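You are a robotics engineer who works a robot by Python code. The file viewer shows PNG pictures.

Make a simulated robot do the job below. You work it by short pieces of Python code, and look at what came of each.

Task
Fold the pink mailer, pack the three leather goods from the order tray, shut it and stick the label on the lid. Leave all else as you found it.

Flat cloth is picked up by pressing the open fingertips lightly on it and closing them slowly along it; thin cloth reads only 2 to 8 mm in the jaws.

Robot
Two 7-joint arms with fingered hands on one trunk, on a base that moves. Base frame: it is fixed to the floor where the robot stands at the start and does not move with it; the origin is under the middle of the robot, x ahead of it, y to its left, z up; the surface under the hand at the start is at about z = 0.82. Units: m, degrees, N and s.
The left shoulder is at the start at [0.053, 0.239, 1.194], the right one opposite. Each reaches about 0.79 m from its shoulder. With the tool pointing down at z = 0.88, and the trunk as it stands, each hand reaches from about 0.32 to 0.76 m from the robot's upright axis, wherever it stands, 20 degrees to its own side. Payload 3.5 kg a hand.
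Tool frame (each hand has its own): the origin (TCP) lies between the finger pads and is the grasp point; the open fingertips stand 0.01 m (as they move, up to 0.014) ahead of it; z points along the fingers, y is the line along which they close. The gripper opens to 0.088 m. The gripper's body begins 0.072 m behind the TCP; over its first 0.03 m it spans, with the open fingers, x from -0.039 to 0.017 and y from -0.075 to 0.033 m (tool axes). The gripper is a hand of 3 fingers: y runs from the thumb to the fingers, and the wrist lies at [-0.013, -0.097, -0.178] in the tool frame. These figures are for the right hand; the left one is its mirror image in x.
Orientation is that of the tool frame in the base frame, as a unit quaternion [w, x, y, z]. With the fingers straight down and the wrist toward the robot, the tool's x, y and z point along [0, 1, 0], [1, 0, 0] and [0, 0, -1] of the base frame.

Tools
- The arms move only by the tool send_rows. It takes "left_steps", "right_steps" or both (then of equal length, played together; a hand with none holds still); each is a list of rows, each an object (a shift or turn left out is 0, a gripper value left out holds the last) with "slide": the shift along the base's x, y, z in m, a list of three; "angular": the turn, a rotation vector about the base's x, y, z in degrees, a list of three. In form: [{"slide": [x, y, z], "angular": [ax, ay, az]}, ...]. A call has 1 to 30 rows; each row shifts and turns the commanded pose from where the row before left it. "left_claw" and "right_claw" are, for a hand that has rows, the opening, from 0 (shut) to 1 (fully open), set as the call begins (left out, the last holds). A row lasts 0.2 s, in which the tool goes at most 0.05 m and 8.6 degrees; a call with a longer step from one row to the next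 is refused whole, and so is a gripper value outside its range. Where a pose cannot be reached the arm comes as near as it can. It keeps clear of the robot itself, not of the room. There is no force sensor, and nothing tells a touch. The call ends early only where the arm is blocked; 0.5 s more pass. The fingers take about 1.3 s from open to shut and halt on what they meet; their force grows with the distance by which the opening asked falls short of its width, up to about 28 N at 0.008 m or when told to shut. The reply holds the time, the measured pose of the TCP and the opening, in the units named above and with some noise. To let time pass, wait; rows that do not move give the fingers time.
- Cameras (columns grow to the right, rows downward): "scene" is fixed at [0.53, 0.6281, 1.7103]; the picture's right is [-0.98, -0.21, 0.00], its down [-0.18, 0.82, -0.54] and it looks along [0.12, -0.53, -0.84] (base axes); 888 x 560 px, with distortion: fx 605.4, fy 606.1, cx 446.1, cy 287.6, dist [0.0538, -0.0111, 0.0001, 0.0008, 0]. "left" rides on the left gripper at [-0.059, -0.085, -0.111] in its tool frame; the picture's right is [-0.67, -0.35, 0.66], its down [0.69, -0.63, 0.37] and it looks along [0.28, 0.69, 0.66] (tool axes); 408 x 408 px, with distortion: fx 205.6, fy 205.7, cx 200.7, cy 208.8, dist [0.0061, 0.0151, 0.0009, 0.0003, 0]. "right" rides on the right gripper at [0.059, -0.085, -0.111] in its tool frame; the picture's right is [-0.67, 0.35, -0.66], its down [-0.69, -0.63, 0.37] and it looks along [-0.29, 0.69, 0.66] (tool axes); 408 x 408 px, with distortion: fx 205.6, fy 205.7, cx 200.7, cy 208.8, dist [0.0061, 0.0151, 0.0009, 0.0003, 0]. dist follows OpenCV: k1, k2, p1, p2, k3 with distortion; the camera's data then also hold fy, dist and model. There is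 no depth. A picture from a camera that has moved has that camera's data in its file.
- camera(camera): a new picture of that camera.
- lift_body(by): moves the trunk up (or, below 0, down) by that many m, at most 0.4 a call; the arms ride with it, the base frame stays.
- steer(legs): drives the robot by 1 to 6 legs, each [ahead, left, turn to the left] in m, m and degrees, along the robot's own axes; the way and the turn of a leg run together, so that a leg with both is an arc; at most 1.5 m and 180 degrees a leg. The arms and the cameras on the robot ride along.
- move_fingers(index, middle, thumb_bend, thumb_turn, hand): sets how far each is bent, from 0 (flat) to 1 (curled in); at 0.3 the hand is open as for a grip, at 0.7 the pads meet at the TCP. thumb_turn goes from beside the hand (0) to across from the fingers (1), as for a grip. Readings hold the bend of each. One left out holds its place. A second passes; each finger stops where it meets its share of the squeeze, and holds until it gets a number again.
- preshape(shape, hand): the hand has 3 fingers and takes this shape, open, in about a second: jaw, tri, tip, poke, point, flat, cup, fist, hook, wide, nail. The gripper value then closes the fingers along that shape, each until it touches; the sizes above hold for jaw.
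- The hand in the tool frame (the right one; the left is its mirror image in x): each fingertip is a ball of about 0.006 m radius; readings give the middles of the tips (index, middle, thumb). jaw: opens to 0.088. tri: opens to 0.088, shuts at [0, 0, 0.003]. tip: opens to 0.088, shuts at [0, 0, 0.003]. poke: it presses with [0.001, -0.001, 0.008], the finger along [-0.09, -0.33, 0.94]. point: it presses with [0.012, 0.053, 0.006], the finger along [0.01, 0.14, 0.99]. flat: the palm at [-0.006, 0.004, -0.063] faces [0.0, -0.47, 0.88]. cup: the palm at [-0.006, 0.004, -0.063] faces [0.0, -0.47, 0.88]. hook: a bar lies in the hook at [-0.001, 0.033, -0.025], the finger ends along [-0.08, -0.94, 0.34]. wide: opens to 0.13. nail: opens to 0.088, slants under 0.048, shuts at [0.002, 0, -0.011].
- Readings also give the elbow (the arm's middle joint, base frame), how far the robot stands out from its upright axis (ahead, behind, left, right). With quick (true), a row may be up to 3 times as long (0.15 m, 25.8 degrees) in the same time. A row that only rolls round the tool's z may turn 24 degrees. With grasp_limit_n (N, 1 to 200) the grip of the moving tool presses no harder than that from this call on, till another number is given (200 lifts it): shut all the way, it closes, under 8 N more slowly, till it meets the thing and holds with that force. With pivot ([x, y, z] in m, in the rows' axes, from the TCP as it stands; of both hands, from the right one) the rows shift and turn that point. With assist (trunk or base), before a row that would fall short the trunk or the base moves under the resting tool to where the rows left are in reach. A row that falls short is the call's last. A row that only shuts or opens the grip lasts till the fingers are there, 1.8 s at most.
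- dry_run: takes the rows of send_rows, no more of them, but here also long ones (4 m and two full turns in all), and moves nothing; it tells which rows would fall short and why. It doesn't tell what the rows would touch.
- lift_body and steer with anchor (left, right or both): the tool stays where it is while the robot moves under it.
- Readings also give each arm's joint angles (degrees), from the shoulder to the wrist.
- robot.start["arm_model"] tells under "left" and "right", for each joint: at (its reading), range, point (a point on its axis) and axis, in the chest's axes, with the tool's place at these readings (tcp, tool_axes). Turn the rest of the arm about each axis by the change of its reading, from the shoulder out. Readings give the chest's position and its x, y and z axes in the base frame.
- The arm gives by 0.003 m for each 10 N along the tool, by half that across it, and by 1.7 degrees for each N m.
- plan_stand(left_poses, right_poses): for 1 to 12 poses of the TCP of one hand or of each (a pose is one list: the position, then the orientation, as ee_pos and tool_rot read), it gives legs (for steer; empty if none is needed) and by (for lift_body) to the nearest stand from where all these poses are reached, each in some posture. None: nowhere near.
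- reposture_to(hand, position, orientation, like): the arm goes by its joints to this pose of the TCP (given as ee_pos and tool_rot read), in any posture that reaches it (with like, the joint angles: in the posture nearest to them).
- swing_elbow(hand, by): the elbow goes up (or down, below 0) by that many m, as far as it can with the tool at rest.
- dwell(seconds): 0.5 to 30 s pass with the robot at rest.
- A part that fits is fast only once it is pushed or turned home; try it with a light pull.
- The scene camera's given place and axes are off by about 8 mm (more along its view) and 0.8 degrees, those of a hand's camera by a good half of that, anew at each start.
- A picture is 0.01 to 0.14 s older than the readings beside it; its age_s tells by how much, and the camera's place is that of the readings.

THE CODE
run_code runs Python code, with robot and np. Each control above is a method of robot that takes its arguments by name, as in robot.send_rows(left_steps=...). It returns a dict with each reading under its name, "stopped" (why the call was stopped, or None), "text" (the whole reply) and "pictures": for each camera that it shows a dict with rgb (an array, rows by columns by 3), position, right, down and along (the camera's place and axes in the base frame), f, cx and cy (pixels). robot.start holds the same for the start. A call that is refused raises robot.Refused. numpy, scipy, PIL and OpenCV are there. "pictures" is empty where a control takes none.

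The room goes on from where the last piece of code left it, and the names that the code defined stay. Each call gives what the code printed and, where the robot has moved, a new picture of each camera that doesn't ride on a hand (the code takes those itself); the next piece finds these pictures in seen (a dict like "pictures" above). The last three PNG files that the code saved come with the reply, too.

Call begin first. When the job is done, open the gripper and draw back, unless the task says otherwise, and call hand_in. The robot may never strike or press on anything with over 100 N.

Request:
begin()

```text
The code runs in /workdir/runs/start0.
time: 0.0
left_ee_pos: [0.5229, 0.1077, 1.0258]
left_tool_rot: [-0.002, 0.707, 0.707, 0.0]
left_gripper_width: 0.0878
left_shape: jaw
left_bend: [0.3, 0.3, 0.3, 0.97]
left_fingertips: [[-0.0045, 0.0489, 0.0022], [0.0086, 0.0505, 0.0032], [0.0001, -0.0504, 0.0014]]
left_joint angles: [46.9, -11.9, 3.6, 108.9, 38.1, -142.5, 59.3]
left_elbow: [0.2448, 0.147, 0.9806]
right_ee_pos: [0.4001, -0.3283, 1.0087]
right_tool_rot: [-0.001, 0.707, 0.707, 0.0]
right_gripper_width: 0.0875
right_shape: jaw
right_bend: [0.3, 0.3, 0.3, 0.97]
right_fingertips: [[0.0045, 0.0487, 0.002], [-0.0093, 0.0502, 0.0036], [0.0005, -0.0508, 0.001]]
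right_joint angles: [13.5, 59.9, 6.8, 135.4, 89.4, -114.0, 75.8]
right_elbow: [0.1095, -0.5036, 1.0441]
trunk travel left (down, up): [-0.268, 0.186]
robot x, y, heading: [0.0002, 0.0035, 0.0]
stands out: [0.587, 0.264, 0.313, 0.578]
chest position: [0.0015, -0.0015, 1.193]
chest axes: [[0.9954, 0.0001, -0.0956], [0.0, 1.0, 0.0014], [0.0956, -0.0014, 0.9954]]
at 0 s; pictures: scene
```

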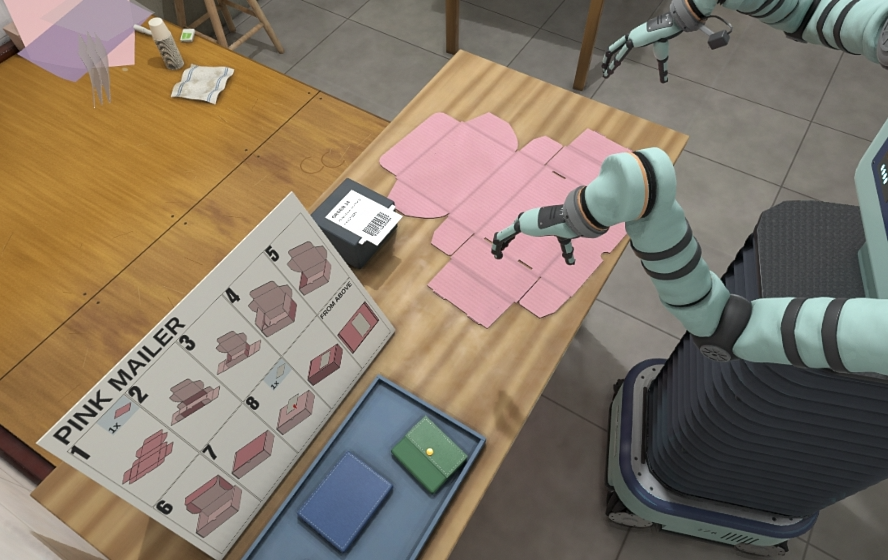

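```python
import numpy as np, cv2, json, os
from PIL import Image
print(os.getcwd())
print(robot.start.keys())
print(robot.start['arm_model'])
for c in ['scene','left','right']:
    r=robot.camera(camera=c)
    p=r['pictures'][c]
    print(c,{k:v for k,v in p.items() if k!='rgb'})
    Image.fromarray(p['rgb']).resize((p['rgb'].shape[1]*2,p['rgb'].shape[0]*2),Image.LANCZOS).save(f'{c}0.png')
print(r['text'])
```

```text
/workdir/runs/start0
dict_keys(['stopped', 'text', 'time', 'left_ee_pos', 'left_tool_rot', 'left_gripper_width', 'left_shape', 'left_bend', 'left_fingertips', 'left_joint angles', 'left_elbow', 'right_ee_pos', 'right_tool_rot', 'right_gripper_width', 'right_shape', 'right_bend', 'right_fingertips', 'right_joint angles', 'right_elbow', 'trunk travel left (down, up)', 'robot x, y, heading', 'stands out', 'chest position', 'chest axes', 'pictures', 'arm_model'])
{'left': {'at': [46.94, -11.89, 3.57, 108.88, 38.13, -142.51, 59.26], 'range': [[-66.0, 170.0], [-23.0, 147.0], [-147.0, 147.0], [2.0, 144.0], [-164.0, 164.0], [-164.0, 164.0], [-172.0, 172.0]], 'point': [[0.0372, 0.1747, 0.0008], [0.0517, 0.2402, 0.0067], [0.1096, 0.2141, -0.0576], [0.2648, 0.1486, -0.1875], [0.3306, 0.1343, -0.1193], [0.4195, 0.1237, 0.0533], [0.4567, 0.1236, 0.0128]], 'axis': [[0.0005, -0.9557, -0.2942], [0.6811, -0.215, 0.6999], [-0.6401, 0.289, 0.7118], [-0.3123, -0.9444, 0.1027], [-0.457, 0.0546, -0.8878], [-0.8866, -0.4427, -0.1342], [-0.6763, 0.0013, 0.7366]], 'slides': [False, False, False, False, False, False, False], 'tcp': [0.5331, 0.1107, -0.1143], 'tool_axes': [[0.0001, 1.0, -0.0016], [0.9953, 0.0, 0.0968], [0.0968, -0.0016, -0.9953]]}, 'right': {'at': [13.49, 59.88, 6.76, 135.42, 89.38, -113.95, 75.8], 'range': [[-66.0, 170.0], [-23.0, 147.0], [-147.0, 147.0], [2.0, 144.0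], [-164.0, 164.0], [-164.0, 164.0], [-172.0, 172.0]], 'point': [[0.0372, -0.1714, 0.0012], [0.0418, -0.2386, 0.0019], [0.0574, -0.3162, -0.0416], [0.1211, -0.4972, -0.1336], [0.1935, -0.4578, -0.0846], [0.2988, -0.3376, 0.0261], [0.336, -0.3377, -0.0144]], 'axis': [[-0.0008, -0.9549, 0.2968], [-0.9719, -0.0691, -0.225], [0.1725, -0.8597, -0.4809], [-0.2735, -0.5108, 0.815], [0.5414, 0.6187, 0.5694], [0.9566, -0.2123, 0.1996], [0.6762, -0.0014, -0.7367]], 'slides': [False, False, False, False, False, False, False], 'tcp': [0.4124, -0.3252, -0.1416], 'tool_axes': [[0.0002, 1.0, -0.0017], [0.9953, 0.0, 0.0967], [0.0967, -0.0017, -0.9953]]}}
scene {'position': array([0.53  , 0.6281, 1.7103]), 'right': array([-0.9769, -0.2137,  0.    ]), 'down': array([-0.1795,  0.8207, -0.5425]), 'along': array([ 0.1159, -0.5299, -0.8401]), 'f': 605.4, 'cx': 446.1, 'cy': 287.6, 'fy': 606.1, 'dist': array([ 0.0538, -0.0111,  0.0001,  0.0008,  0.    ]), 'model': 'radial', 'age_s': 0.122}
left {'position': array([0.438 , 0.0489, 1.1358]), 'right': array([-0.3498, -0.6695, -0.6553]), 'down': array([-0.6311,  0.6853, -0.3634]), 'along': array([ 0.6923,  0.2864, -0.6622]), 'f': 205.6, 'cx': 200.7, 'cy': 208.8, 'fy': 205.7, 'dist': array([0.0061, 0.0151, 0.0009, 0.0003, 0.    ]), 'model': 'radial', 'age_s': 0.04}
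right {'position': array([ 0.3165, -0.2689,  1.1193]), 'right': array([ 0.3485, -0.6717,  0.6538]), 'down': array([-0.6305, -0.684 , -0.3667]), 'along': array([ 0.6935, -0.2845, -0.6619]), 'f': 205.6, 'cx': 200.7, 'cy': 208.8, 'fy': 205.7, 'dist': array([0.0061, 0.0151, 0.0009, 0.0003, 0.    ]), 'model': 'radial', 'age_s': 0.042}
taken
at 0 s; pictures: scene0.png, left0.png, right0.png
```

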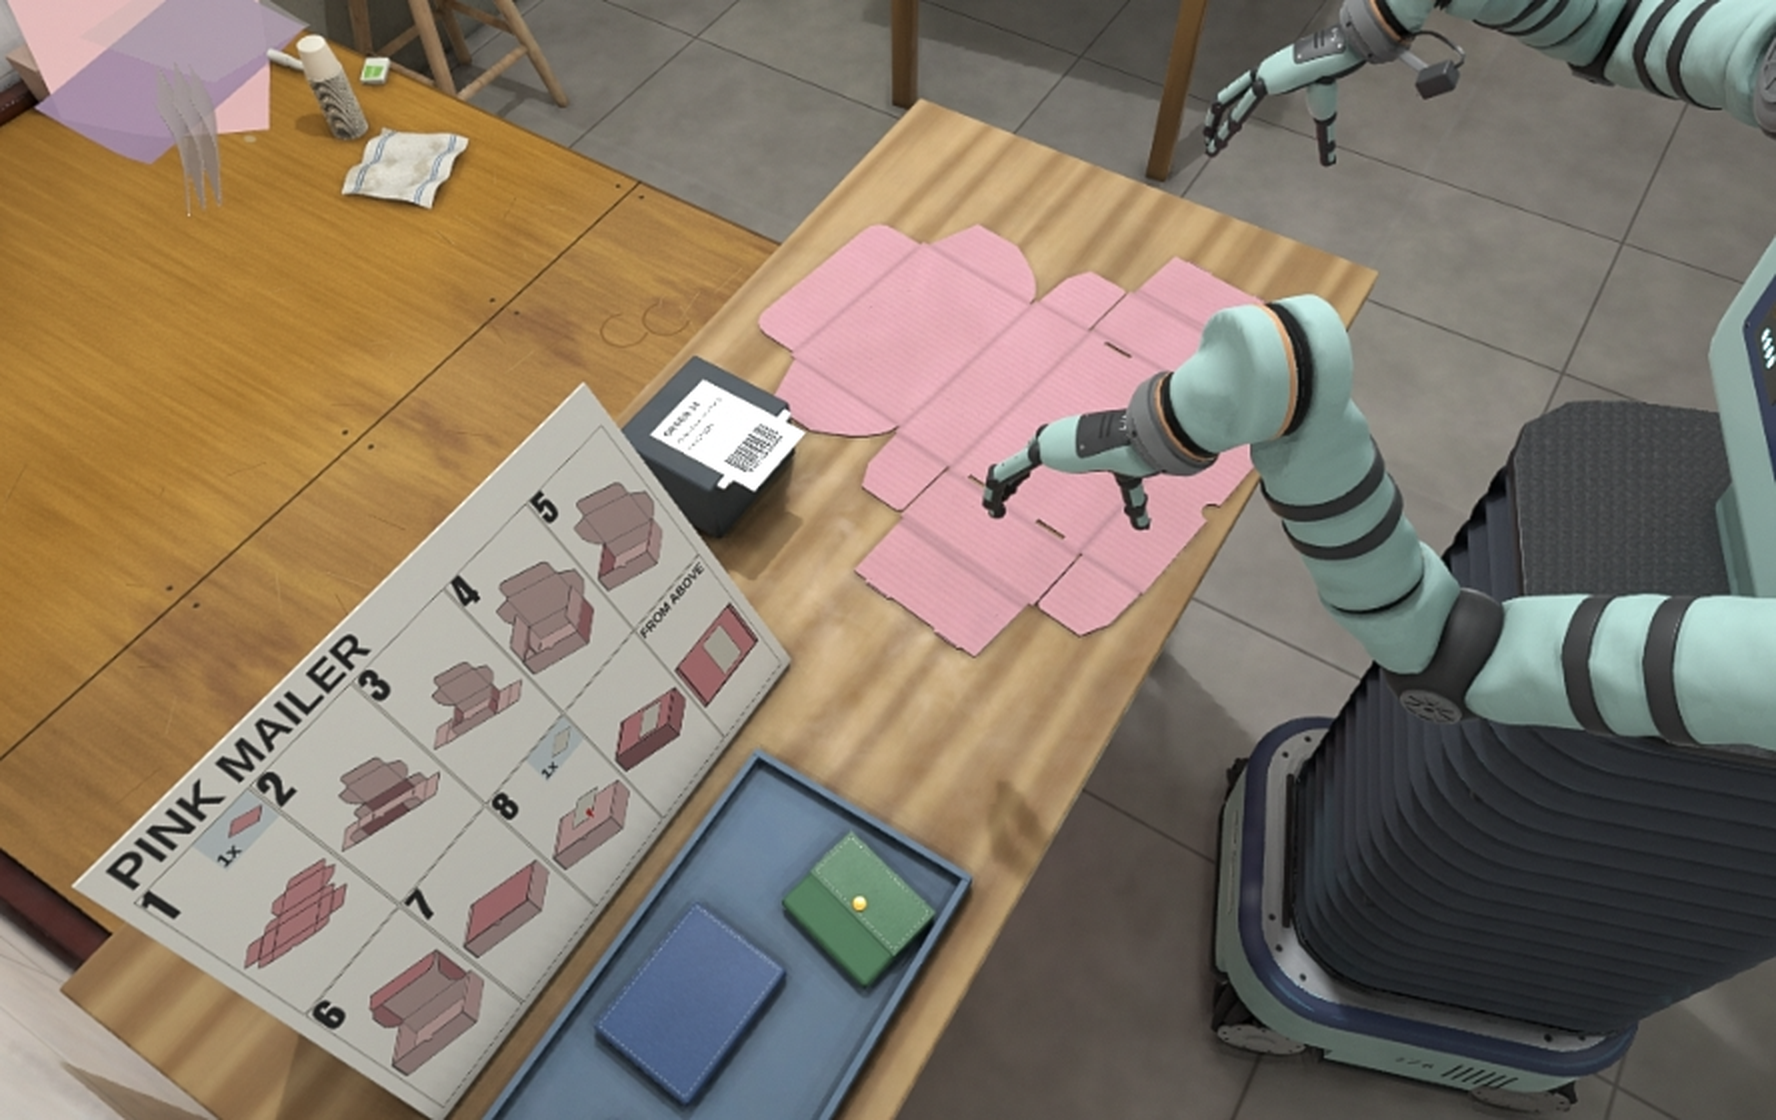

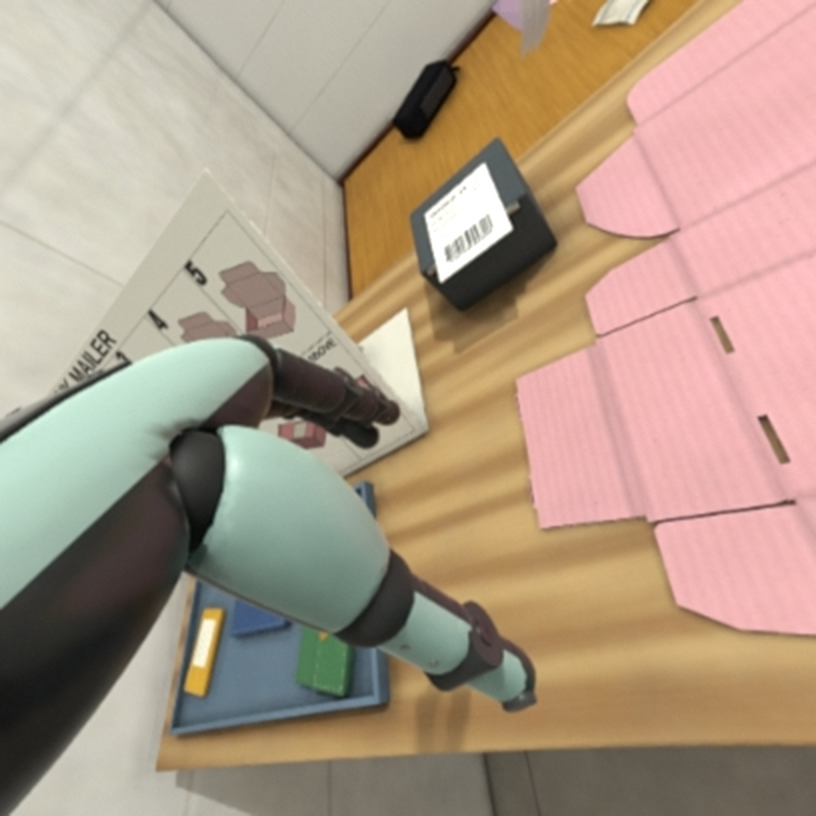

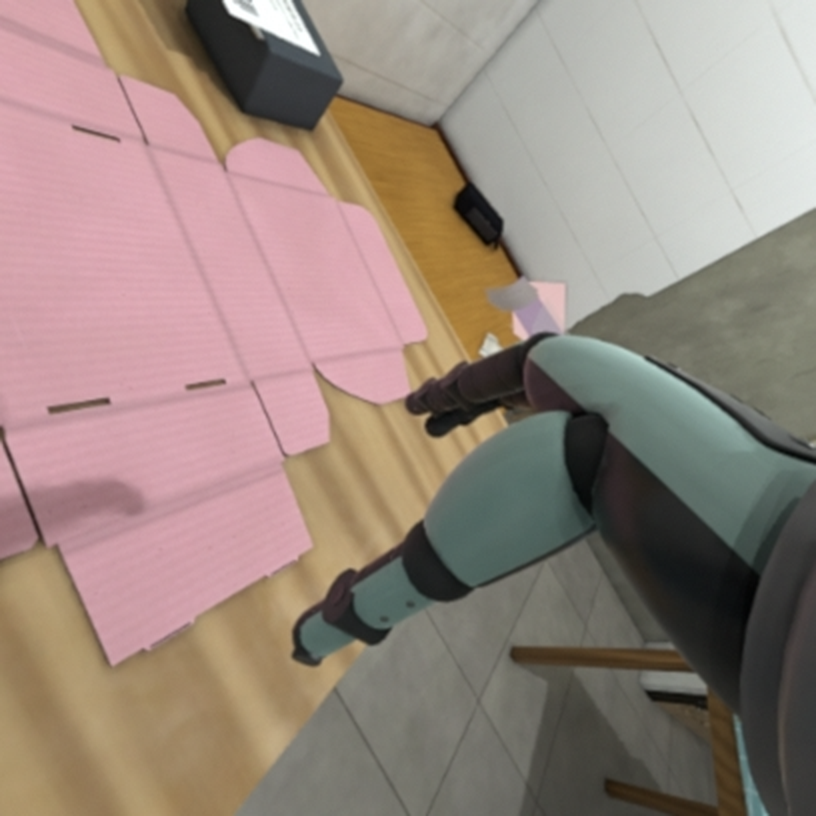

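```python
from scipy.spatial.transform import Rotation as Rot
def Kmat(p): return np.array([[p['f'],0,p['cx']],[0,p.get('fy',p['f']),p['cy']],[0,0,1]])
def Rc(p): return np.array([p['right'],p['down'],p['along']])
def ray(p,uv):
    uv=np.array(uv,float).reshape(-1,1,2)
    n=cv2.undistortPoints(uv,Kmat(p),np.array(p['dist'])).reshape(-1,2)
    d=np.c_[n,np.ones(len(n))]@Rc(p)
    return d/np.linalg.norm(d,axis=1,keepdims=True)
def onz(p,uv,z=0.82):
    d=ray(p,uv); o=np.array(p['position'])
    t=(z-o[2])/d[:,2]
    return o+d*t[:,None]
def proj(p,X):
    X=np.array(X,float).reshape(-1,3)
    c=(X-np.array(p['position']))@Rc(p).T
    uv,_=cv2.projectPoints(c,np.zeros(3),np.zeros(3),Kmat(p),np.array(p['dist']))
    uv=uv.reshape(-1,2); uv[c[:,2]<=0.01]=-1e4
    return uv
def ortho(p,x0,x1,y0,y1,z=0.82,res=0.001):
    # top view: up = +x, left=+y
    xs=np.arange(x1,x0,-res); ys=np.arange(y1,y0,-res)
    X,Y=np.meshgrid(xs,ys,indexing='ij')
    P=np.c_[X.ravel(),Y.ravel(),np.full(X.size,z)]
    uv=proj(p,P).astype(np.float32)
    return cv2.remap(p['rgb'],uv[:,0].reshape(X.shape),uv[:,1].reshape(X.shape),cv2.INTER_CUBIC)
def grid(im,x0,x1,y0,y1,res,step=0.05):
    im=im.copy()
    for x in np.arange(np.ceil(x0/step)*step,x1,step):
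        r=int(round((x1-x)/res)); cv2.line(im,(0,r),(12,r),(255,255,0),1); cv2.putText(im,f'{x:.2f}',(14,r+4),0,0.4,(255,255,0),1)
    for y in np.arange(np.ceil(y0/step)*step,y1,step):
        c=int(round((y1-y)/res)); cv2.line(im,(c,0),(c,12),(255,255,0),1); cv2.putText(im,f'{y:.2f}',(c-15,25),0,0.4,(255,255,0),1)
    for x in np.arange(np.ceil(x0/step)*step,x1,step):
        for y in np.arange(np.ceil(y0/step)*step,y1,step):
            cv2.circle(im,(int(round((y1-y)/res)),int(round((x1-x)/res))),1,(0,0,255),-1)
    return im
def save(im,name,s=1):
    I=Image.fromarray(im)
    if s!=1: I=I.resize((int(I.width*s),int(I.height*s)),Image.LANCZOS)
    I.save(name)
def cam(c): return robot.camera(camera=c)['pictures'][c]
ps=cam('scene')
save(grid(ortho(ps,0.2,1.0,-0.6,0.9),0.2,1.0,-0.6,0.9,0.001),'top.png')
# board
src=np.float32([[37,443],[291,191],[395,331],[222,560]])
W,H=1600,900
Hm=cv2.getPerspectiveTransform(src,np.float32([[0,0],[W,0],[W,H],[0,H]]))
acc=np.mean([cam('scene')['rgb'].astype(float) for i in range(4)],0).astype(np.uint8)
save(cv2.warpPerspective(acc,Hm,(W,H),flags=cv2.INTER_CUBIC),'board.png')
```

```text
at 0 s; pictures: top.png, board.png
```

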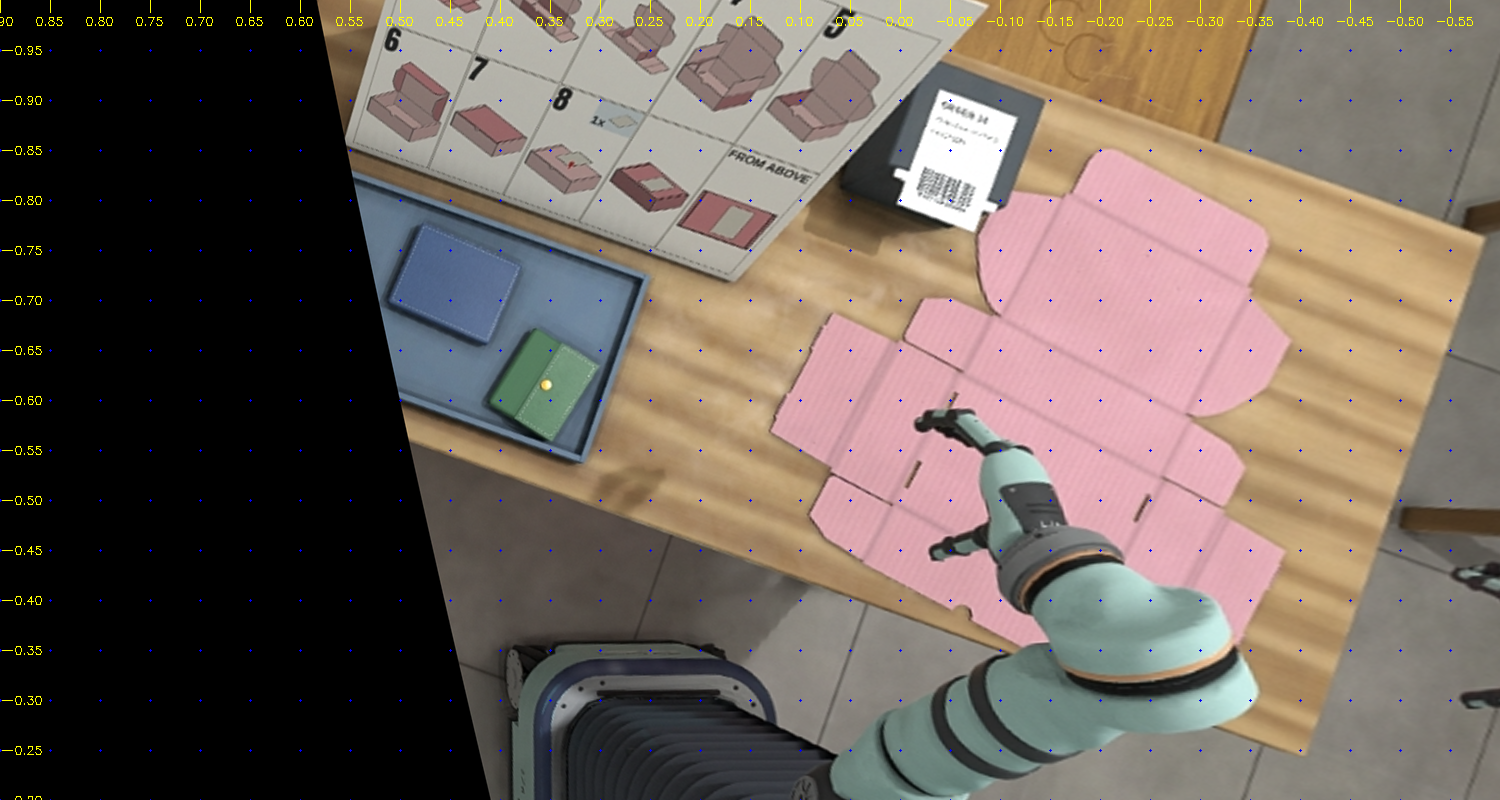

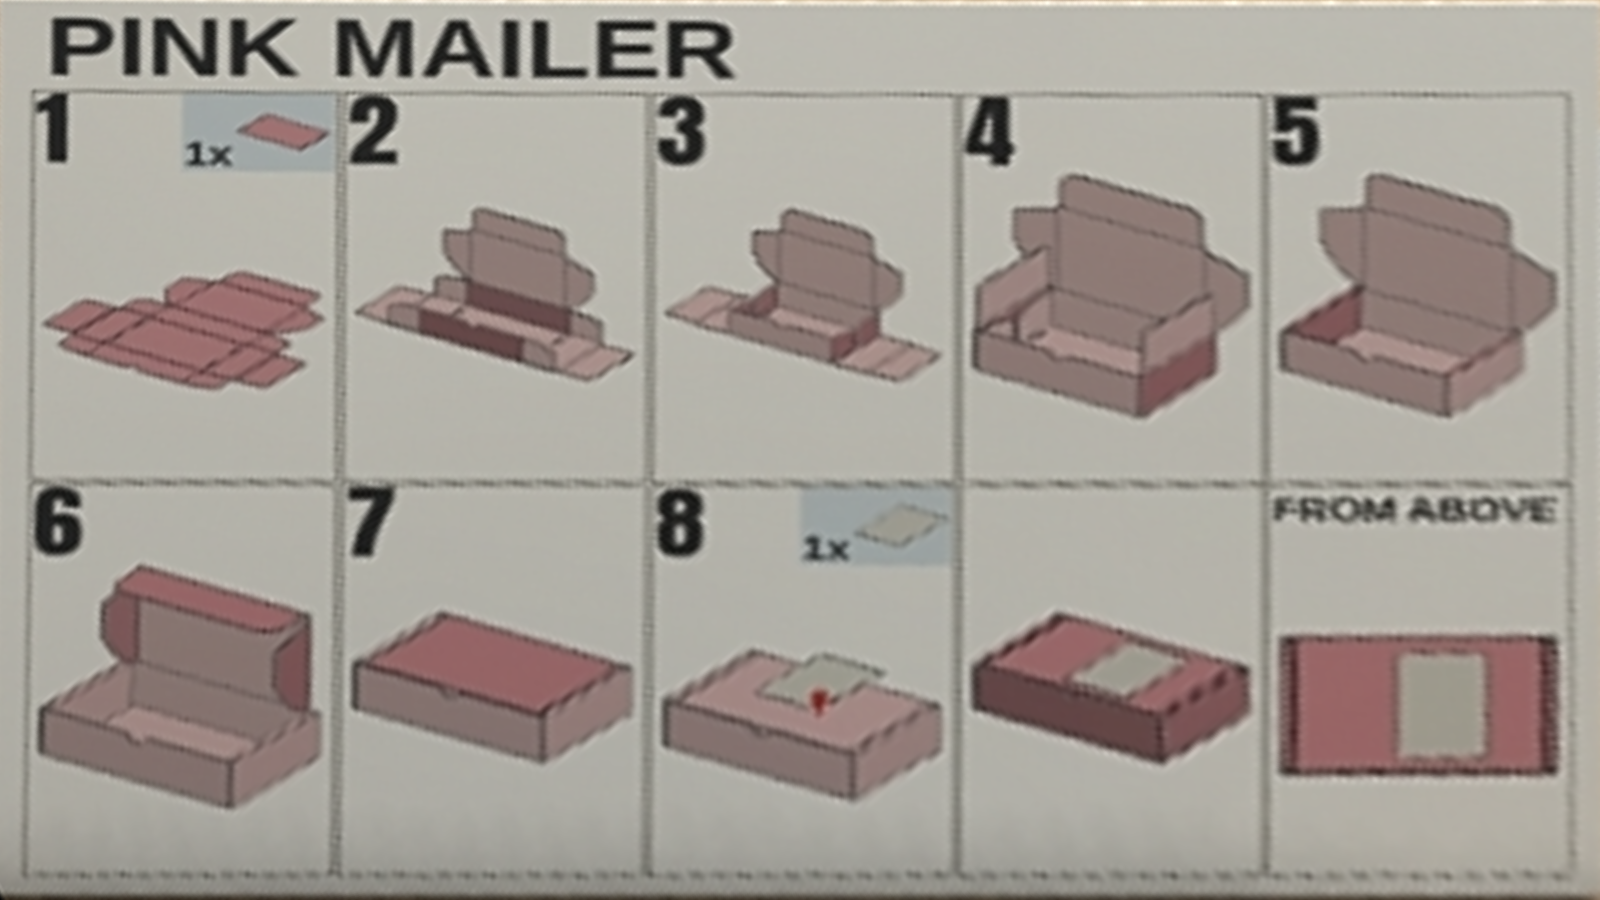

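```python
import time
S=dict(robot.start)
def upd(r):
    global S
    for k,v in r.items():
        if k not in('pictures',): S[k]=v
    return r
def q2R(q): return Rot.from_quat([q[1],q[2],q[3],q[0]])
def R2q(R): 
    q=R.as_quat(); return [float(q[3]),float(q[0]),float(q[1]),float(q[2])]
def pose(h): return np.array(S[h+'_ee_pos'],float), q2R(S[h+'_tool_rot'])
def rows_between(p0,R0,p1,R1,n):
    dp=(np.array(p1)-p0)/n; dr=(R1*R0.inv()).as_rotvec(degrees=True)/n
    return [{'slide':dp.tolist(),'angular':dr.tolist()} for i in range(n)]
def nrows(p0,R0,p1,R1,v=0.04,w=8):
    return max(1,int(np.ceil(max(np.linalg.norm(np.array(p1)-p0)/v,np.degrees((R1*R0.inv()).magnitude())/w))))
def show():
    for h in('left','right'):
        print(h,S[h+'_ee_pos'],S[h+'_tool_rot'],'w',S[h+'_gripper_width'],'J',S[h+'_joint angles'],'el',S[h+'_elbow'])
    print('t',S['time'],'base',S['robot x, y, heading'],'chest',S['chest position'],'stopped',S.get('stopped'))
p0,R0=pose('left')
p1=np.array([0.50,0.42,1.05])
r=upd(robot.send_rows(left_steps=rows_between(p0,R0,p1,R0,nrows(p0,R0,p1,R0))))
print(r['text'])
pl=cam('left'); save(pl['rgb'],'l.png',2)
ps=cam('scene')
```

```text
time: 2.8
left_ee_pos: [0.4972, 0.4197, 1.05]
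left_tool_rot: [-0.002, 0.707, 0.707, 0.0]
left_gripper_width: 0.0878
left_shape: jaw
left_bend: [0.3, 0.3, 0.3, 0.97]
left_fingertips: [[-0.0045, 0.0489, 0.0022], [0.0086, 0.0505, 0.0032], [0.0001, -0.0504, 0.0014]]
left_joint angles: [36.1, 36.8, 24.3, 105.6, 88.3, -139.9, 52.3]
left_elbow: [0.2196, 0.4098, 1.0073]
right_ee_pos: [0.4011, -0.3266, 1.0104]
right_tool_rot: [-0.001, 0.707, 0.707, 0.0]
right_gripper_width: 0.0876
right_shape: jaw
right_bend: [0.3, 0.3, 0.3, 0.97]
right_fingertips: [[0.0045, 0.0487, 0.002], [-0.0093, 0.0502, 0.0036], [0.0005, -0.0508, 0.001]]
right_joint angles: [13.5, 59.9, 6.8, 135.3, 89.5, -113.9, 75.7]
right_elbow: [0.1095, -0.5036, 1.0441]
left joints allow a turn about the tool's z of: [100.0, -40.0]
trunk travel left (down, up): [-0.268, 0.186]
robot x, y, heading: [0.0002, 0.0035, 0.0]
stands out: [0.562, 0.264, 0.49, 0.577]
chest position: [0.0006, -0.0003, 1.1922]
chest axes: [[0.9954, 0.0, -0.0956], [0.0, 1.0, 0.0], [0.0956, 0.0, 0.9954]]
at 3 s; pictures: scene, l.png
```

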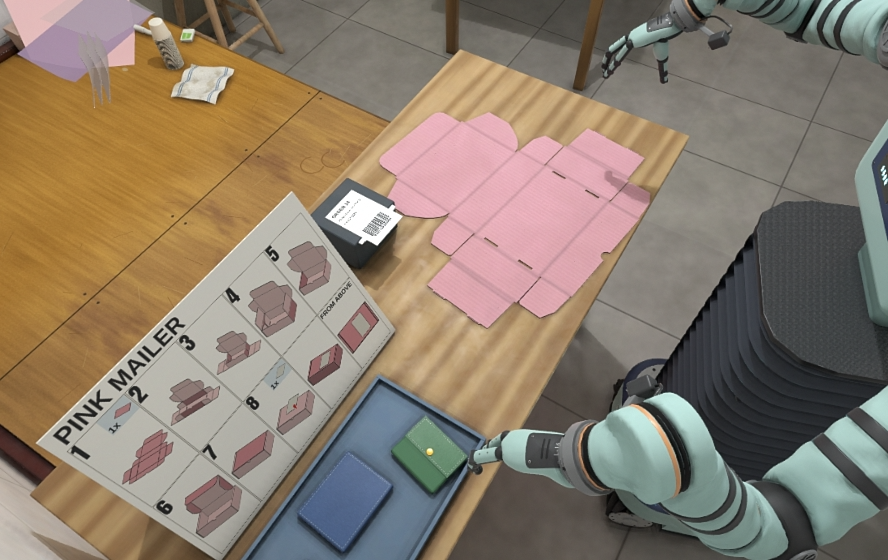

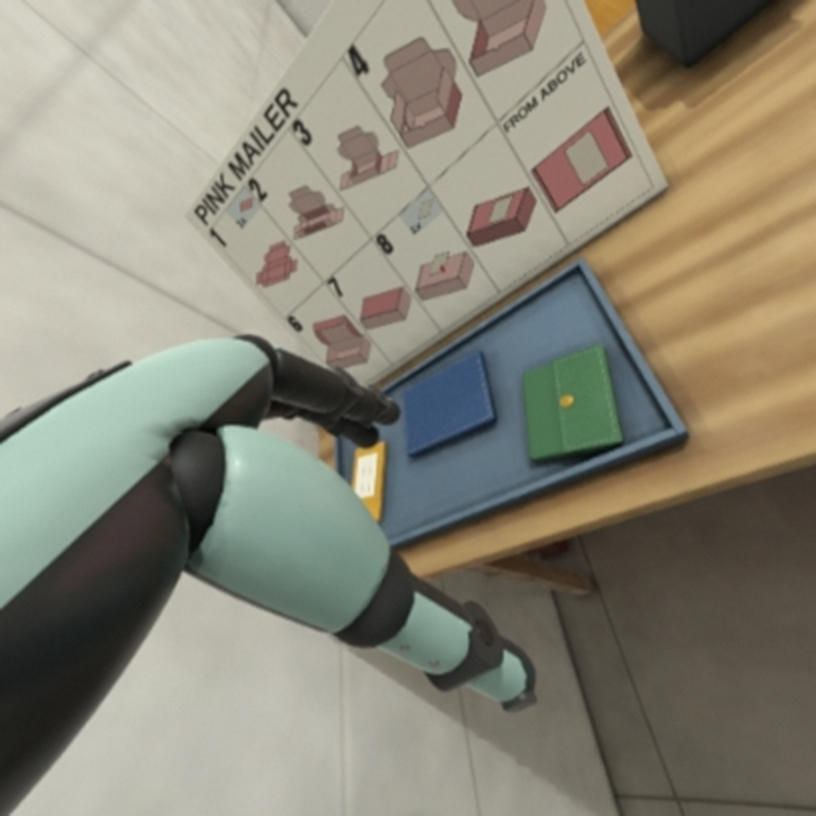

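```python
def camavg(c,n=4):
    ps=[cam(c) for i in range(n)]
    p=dict(ps[0]); p['rgb']=np.mean([q['rgb'].astype(float) for q in ps],0).round().astype(np.uint8)
    for k in('position','right','down','along'): p[k]=np.mean([q[k] for q in ps],0)
    return p
ps0=camavg('scene',6)
def orthoF(p,o,th,u0,u1,v0,v1,z=0.82,res=0.0005,step=0.02,lab=True):
    # frame: u = ahead (angle th), v = left
    eu=np.array([np.cos(np.radians(th)),np.sin(np.radians(th))]); ev=np.array([-eu[1],eu[0]])
    us=np.arange(u1,u0,-res); vs=np.arange(v1,v0,-res)
    U,V=np.meshgrid(us,vs,indexing='ij')
    XY=np.array(o[:2])+U.reshape(-1,1)*eu+V.reshape(-1,1)*ev
    uv=proj(p,np.c_[XY,np.full(len(XY),z)]).astype(np.float32)
    im=cv2.remap(p['rgb'],uv[:,0].reshape(U.shape),uv[:,1].reshape(U.shape),cv2.INTER_CUBIC)
    if lab:
        for u in np.arange(np.ceil(u0/step)*step,u1,step):
            r=int(round((u1-u)/res)); cv2.line(im,(0,r),(8,r),(255,255,0),1); cv2.putText(im,f'{u*1000:.0f}',(10,r+4),0,0.4,(0,0,255),1)
        for v in np.arange(np.ceil(v0/step)*step,v1,step):
            c=int(round((v1-v)/res)); cv2.line(im,(c,0),(c,8),(255,255,0),1); cv2.putText(im,f'{v*1000:.0f}',(c-12,20),0,0.35,(0,0,255),1)
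        for u in np.arange(np.ceil(u0/step)*step,u1,step):
            for v in np.arange(np.ceil(v0/step)*step,v1,step):
                im[min(im.shape[0]-1,int(round((u1-u)/res))),min(im.shape[1]-1,int(round((v1-v)/res)))]=(0,0,255)
    return im
im=orthoF(ps0,[0.51,-0.128],-26.5,-0.16,0.34,-0.30,0.30,z=0.822,res=0.0004)
save(im,'blank.png')
```

```text
at 3 s; pictures: blank.png
```

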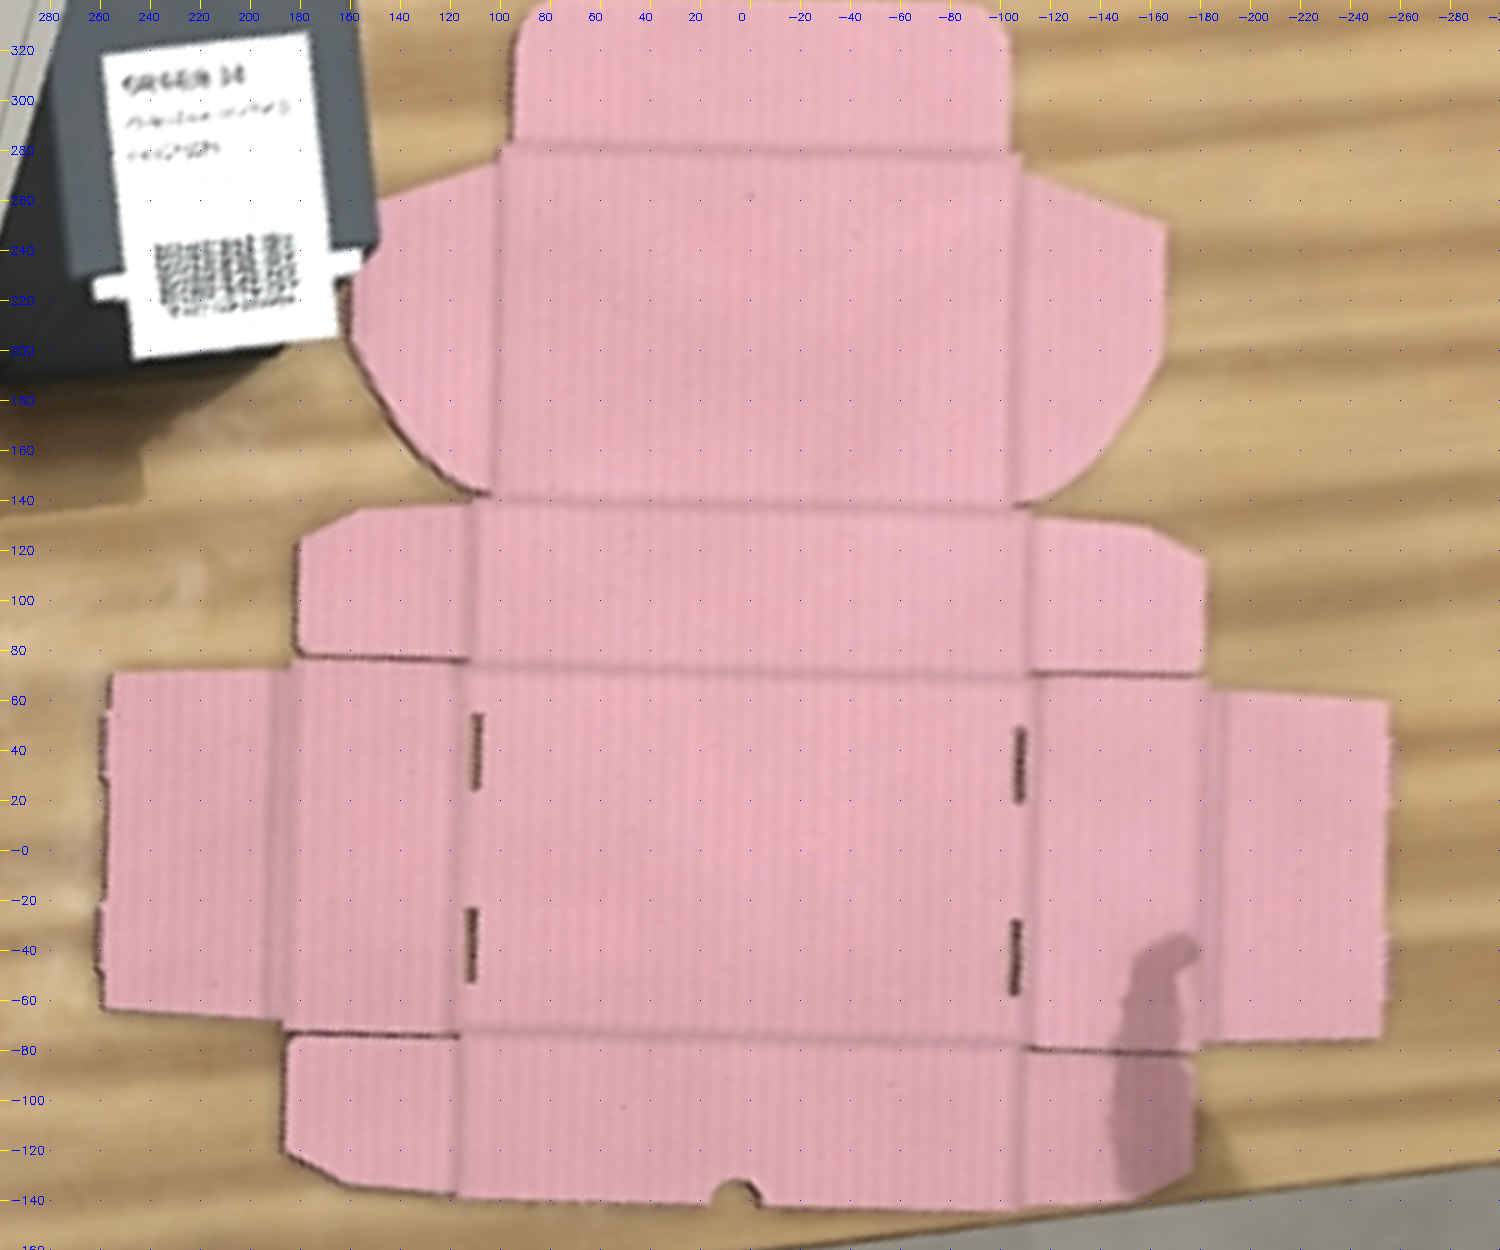

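```python
def mv(h,p1=None,R1=None,v=0.04,w=8,claw=None,**kw):
    p0,R0=pose(h)
    p1=p0 if p1 is None else np.array(p1,float); R1=R0 if R1 is None else R1
    rows=rows_between(p0,R0,p1,R1,nrows(p0,R0,p1,R1,v,w))
    for i in range(0,len(rows),30):
        a={h+'_steps':rows[i:i+30]}
        if claw is not None: a[h+'_claw']=claw
        r=upd(robot.send_rows(**a,**kw))
        if r['stopped']: print('STOPPED',r['stopped']); break
    return r
mv('left',[0.38,0.30,1.05])
mv('right',[0.38,-0.30,1.05])
r=upd(robot.steer(legs=[[0.0,0.09,0],[0,0,-28]]))
print(r['text'])
```

```text
time: 8.6
left_ee_pos: [0.4794, 0.1746, 1.0508]
left_tool_rot: [-0.001, 0.858, 0.513, 0.0]
left_gripper_width: 0.0878
left_shape: jaw
left_bend: [0.3, 0.3, 0.3, 0.97]
left_fingertips: [[-0.0045, 0.0489, 0.0022], [0.0086, 0.0505, 0.0032], [0.0001, -0.0504, 0.0014]]
left_joint angles: [22.4, 55.9, 8.5, 140.7, 106.3, -136.3, 93.6]
left_elbow: [0.3587, 0.4462, 1.0406]
right_ee_pos: [0.1914, -0.3525, 1.0518]
right_tool_rot: [-0.001, 0.857, 0.515, 0.0]
right_gripper_width: 0.0876
right_shape: jaw
right_bend: [0.3, 0.3, 0.3, 0.97]
right_fingertips: [[0.0045, 0.0487, 0.002], [-0.0093, 0.0502, 0.0036], [0.0005, -0.0508, 0.001]]
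right_joint angles: [20.0, 69.5, 4.8, 141.4, 100.5, -117.3, 89.9]
right_elbow: [-0.1337, -0.4258, 1.099]
trunk travel left (down, up): [-0.269, 0.186]
robot x, y, heading: [-0.0015, 0.09, -28.4]
stands out: [0.446, 0.251, 0.561, 0.592]
chest position: [0.0006, 0.0906, 1.1937]
chest axes: [[0.8773, -0.4706, -0.0945], [0.4727, 0.8812, -0.0001], [0.0833, -0.0446, 0.9955]]
at 9 s; pictures: scene
```

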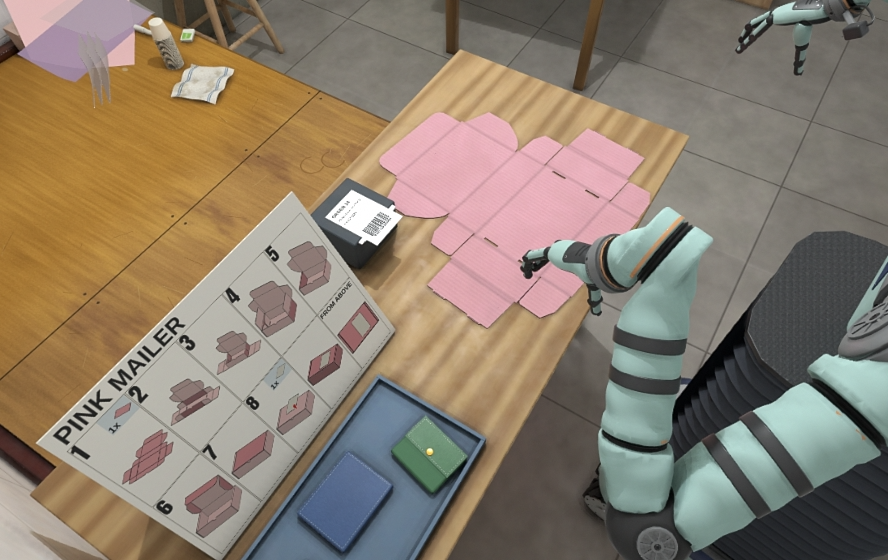

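```python
r=upd(robot.steer(legs=[[0.04,0.0,0.4]]))
show()
TH=-28.0
RW=Rot.from_euler('z',TH,degrees=True); OW=np.array([0.51,-0.127,0.82])
def W2B(p): return RW.apply(np.array(p,float))+OW
def B2W(p): return RW.inv().apply(np.array(p,float)-OW)
RD=Rot.from_matrix(np.array([[0,1,0],[1,0,0],[0,0,-1]]).T)
def ori(yaw=0,pitch=0,roll=0):
    # in W frame. pitch>0: fingers tip forward (+u of hand); roll>0: fingers tip to the left; then yaw about vertical
    return Rot.from_euler('z',yaw,degrees=True)*Rot.from_euler('x',roll,degrees=True)*Rot.from_euler('y',-pitch,degrees=True)*RD
def poseW(h):
    p,R=pose(h); return B2W(p),RW.inv()*R
AM=robot.start['arm_model']
def fk_chest(h,q):
    m=AM[h]; R=Rot.identity(); t=np.zeros(3); pts=[]
    for i in range(7):
        a=np.array(m['axis'][i]); a=a/np.linalg.norm(a); c=np.array(m['point'][i])
        pts.append(R.apply(c)+t)
        Ri=Rot.from_rotvec(a*np.radians(q[i]-m['at'][i]))
        t=t+R.apply(c-Ri.apply(c)); R=R*Ri
    return R.apply(m['tcp'])+t, R*Rot.from_matrix(np.array(m['tool_axes']).T), np.array(pts)
def chestT(): return np.array(S['chest position']), Rot.from_matrix(np.array(S['chest axes']).T)
def fk(h,q):
    p,R,pts=fk_chest(h,q); c,Rch=chestT()
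    return Rch.apply(p)+c,Rch*R,Rch.apply(pts)+c
for h in('left','right'):
    p,R,pts=fk(h,S[h+'_joint angles']); print(p-pose(h)[0],np.degrees((R*pose(h)[1].inv()).as_rotvec()))
def go(h,p=None,R=None,v=0.04,w=8,fix=0,**kw):
    p1=None if p is None else W2B(p); R1=None if R is None else RW*R
    r=mv(h,p1,R1,v,w,**kw)
    for i in range(fix): r=mv(h,p1,R1,v,w)
    return r
views=[]
def snap(h,name=None,n=2):
    p=camavg(h,n); p['cam']=h; 
    if h!='scene': p['tool']=pose(h)
    if name: save(p['rgb'],name,2)
    return p
for h,p,R in [('right',[-0.05,-0.18,0.16],ori(0,-15)),('left',[-0.05,0.18,0.16],ori(0,-15))]:
    go(h,p,R); print(poseW(h)[0]); views.append(snap(h,h+'.png'))
```

```text
left [0.5148, 0.157, 1.0504] [-0.002, 0.856, 0.517, -0.001] w 0.0878 J [22.4, 56.0, 8.5, 140.8, 106.3, -136.3, 93.7] el [0.3926, 0.4327, 1.0441]
right [0.2328, -0.3708, 1.0502] [-0.002, 0.856, 0.517, 0.0] w 0.0876 J [20.0, 69.5, 4.9, 141.5, 100.5, -117.3, 89.9] el [-0.095, -0.4445, 1.1002]
t 10.1 base [0.0326, 0.0753, -27.9] chest [0.0381, 0.0681, 1.193] stopped None
[-0.00035353  0.00133004  0.00119812] [-0.10129827 -0.14632936 -0.07366512]
[-0.00236211  0.00030368  0.00323818] [-0.16141098 -0.03616133 -0.10080552]
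[-0.05206179 -0.1789931   0.1649    ]
[-0.04895784  0.17749149  0.1588    ]
at 13 s; pictures: scene, right.png, left.png
```

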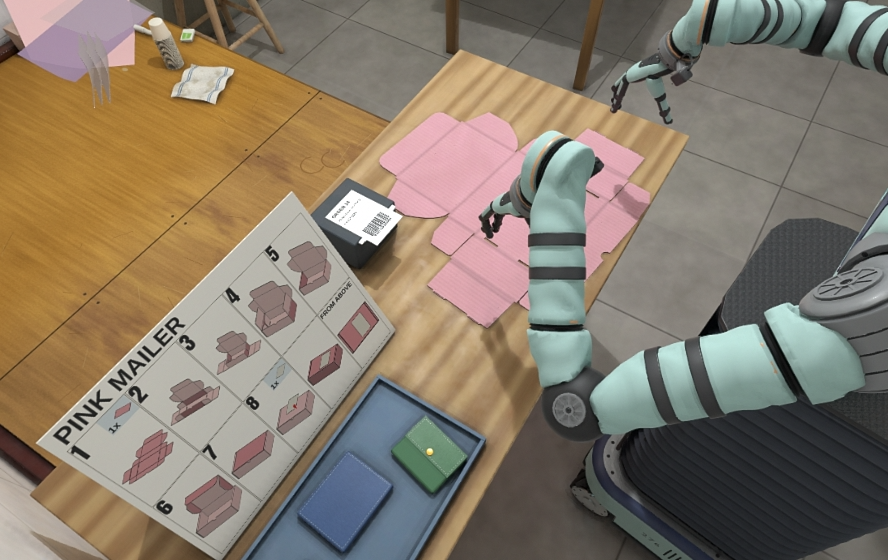

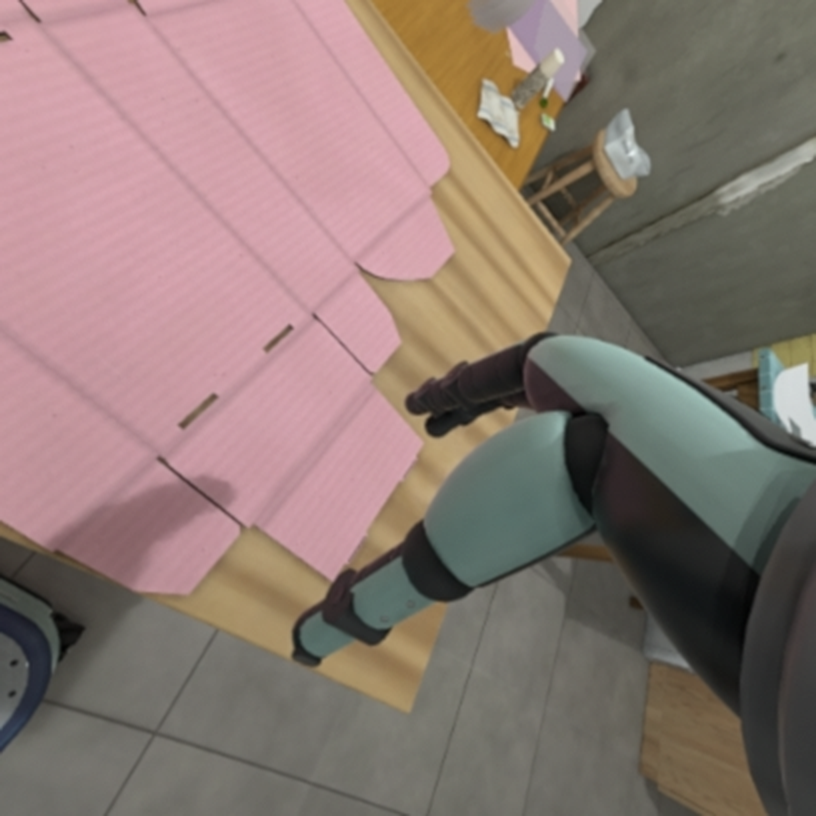

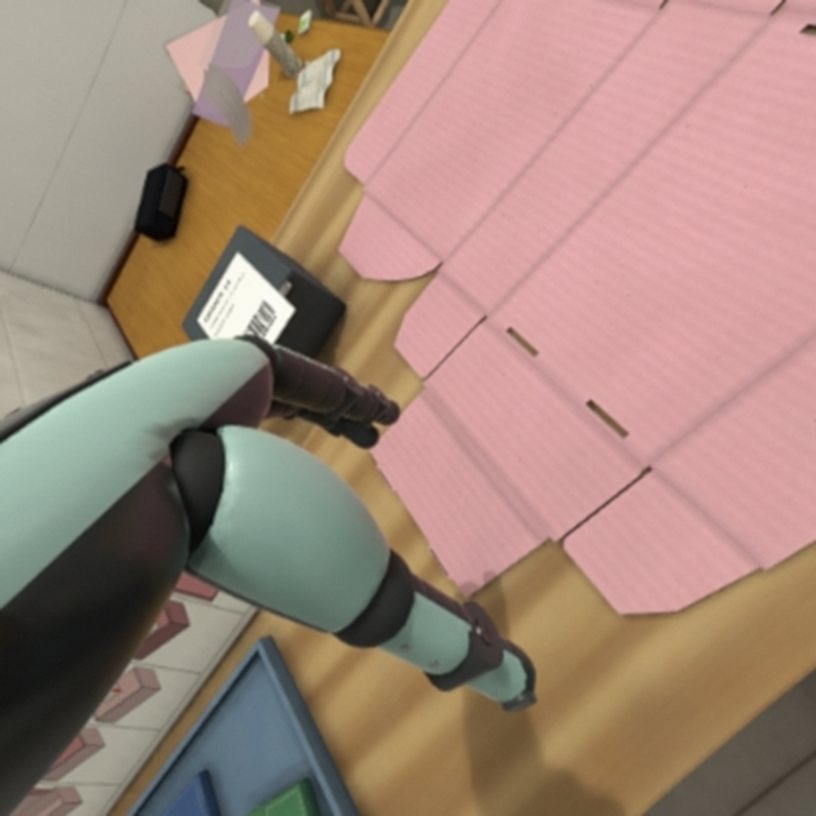

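```python
views=[snap('left'),snap('right')]
def mir(h,p,a):
    return ([p[0],-p[1],p[2]],ori(-a[0],a[1],-a[2])) if h=='left' else (p,ori(*a))
plist=[([-0.05,-0.10,0.12],(0,-25,0)),([0.05,-0.12,0.14],(30,-25,0)),([0.0,-0.05,0.2],(50,-20,0)),([-0.08,-0.20,0.12],(40,-10,0)),([0.06,-0.2,0.2],(10,-35,-10)),([-0.1,-0.16,0.24],(-10,-15,-10))]
park={'left':[-0.08,0.30,0.22],'right':[-0.08,-0.30,0.22]}
go('left',park['left'],ori())
for h in('right','left'):
    for p,a in plist:
        pp,RR=mir(h,p,a)
        r=go(h,pp,RR); robot.dwell(seconds=0.5); upd(robot.dwell(seconds=0.5))
        print(h,poseW(h)[0].round(4),S[h+'_joint angles'],S[h+'_elbow'])
        views.append(snap(h))
    go(h,park[h],ori())
ims=[orthoF(v,OW,TH,-0.16,0.34,-0.30,0.30,z=0.822,res=0.0015,lab=False) for v in views]
ims+= [np.zeros_like(ims[0])]*2
save(np.vstack([np.hstack(ims[i*4:i*4+4]) for i in range(4)]),'views.png')
```

```text
right [-0.0512 -0.1016  0.1177] [61.7, 29.3, -47.6, 98.0, 98.7, -128.9, 111.1] [0.1687, -0.3533, 1.0682]
right [ 0.0502 -0.1215  0.1405] [69.1, 21.9, -36.9, 67.8, 91.5, -117.9, 53.1] [0.2079, -0.3273, 1.0963]
right [ 0.0018 -0.0497  0.198 ] [72.2, 18.8, -36.9, 80.5, 100.0, -124.0, 51.9] [0.2246, -0.3077, 1.106]
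right [-0.0805 -0.201   0.1197] [36.2, 39.3, -24.3, 119.9, 88.6, -115.3, 51.4] [0.0455, -0.385, 1.0019]
right [ 0.0598 -0.1978  0.2021] [80.5, 29.4, -45.1, 59.6, 110.3, -138.0, 79.2] [0.2163, -0.3467, 1.1621]
right [-0.1017 -0.1614  0.2389] [89.3, 50.8, -65.1, 120.2, 126.6, -134.9, 143.2] [0.1538, -0.4111, 1.2326]
left [-0.0508  0.0989  0.122 ] [49.4, 35.2, -31.9, 105.4, 101.6, -139.3, 105.1] [0.4489, 0.2629, 1.0345]
left [0.0528 0.1203 0.1386] [59.8, 24.0, -19.3, 73.0, 89.1, -130.7, 47.0] [0.4571, 0.1893, 1.0582]
left [0.0018 0.0489 0.2017] [62.6, 23.8, -23.5, 89.2, 106.7, -140.0, 52.9] [0.4601, 0.1781, 1.0731]
left [-0.0831  0.2032  0.1185] [24.9, 32.8, -0.4, 118.3, 97.1, -130.9, 37.7] [0.3733, 0.336, 0.9632]
left [0.0622 0.1958 0.1987] [73.0, 36.2, -34.6, 63.1, 106.6, -142.6, 72.2] [0.4886, 0.2068, 1.1392]
left [-0.1022  0.1616  0.2414] [76.6, 66.2, -52.8, 126.6, 124.6, -135.0, 130.2] [0.4841, 0.3408, 1.212]
at 48 s; pictures: scene, views.png
```

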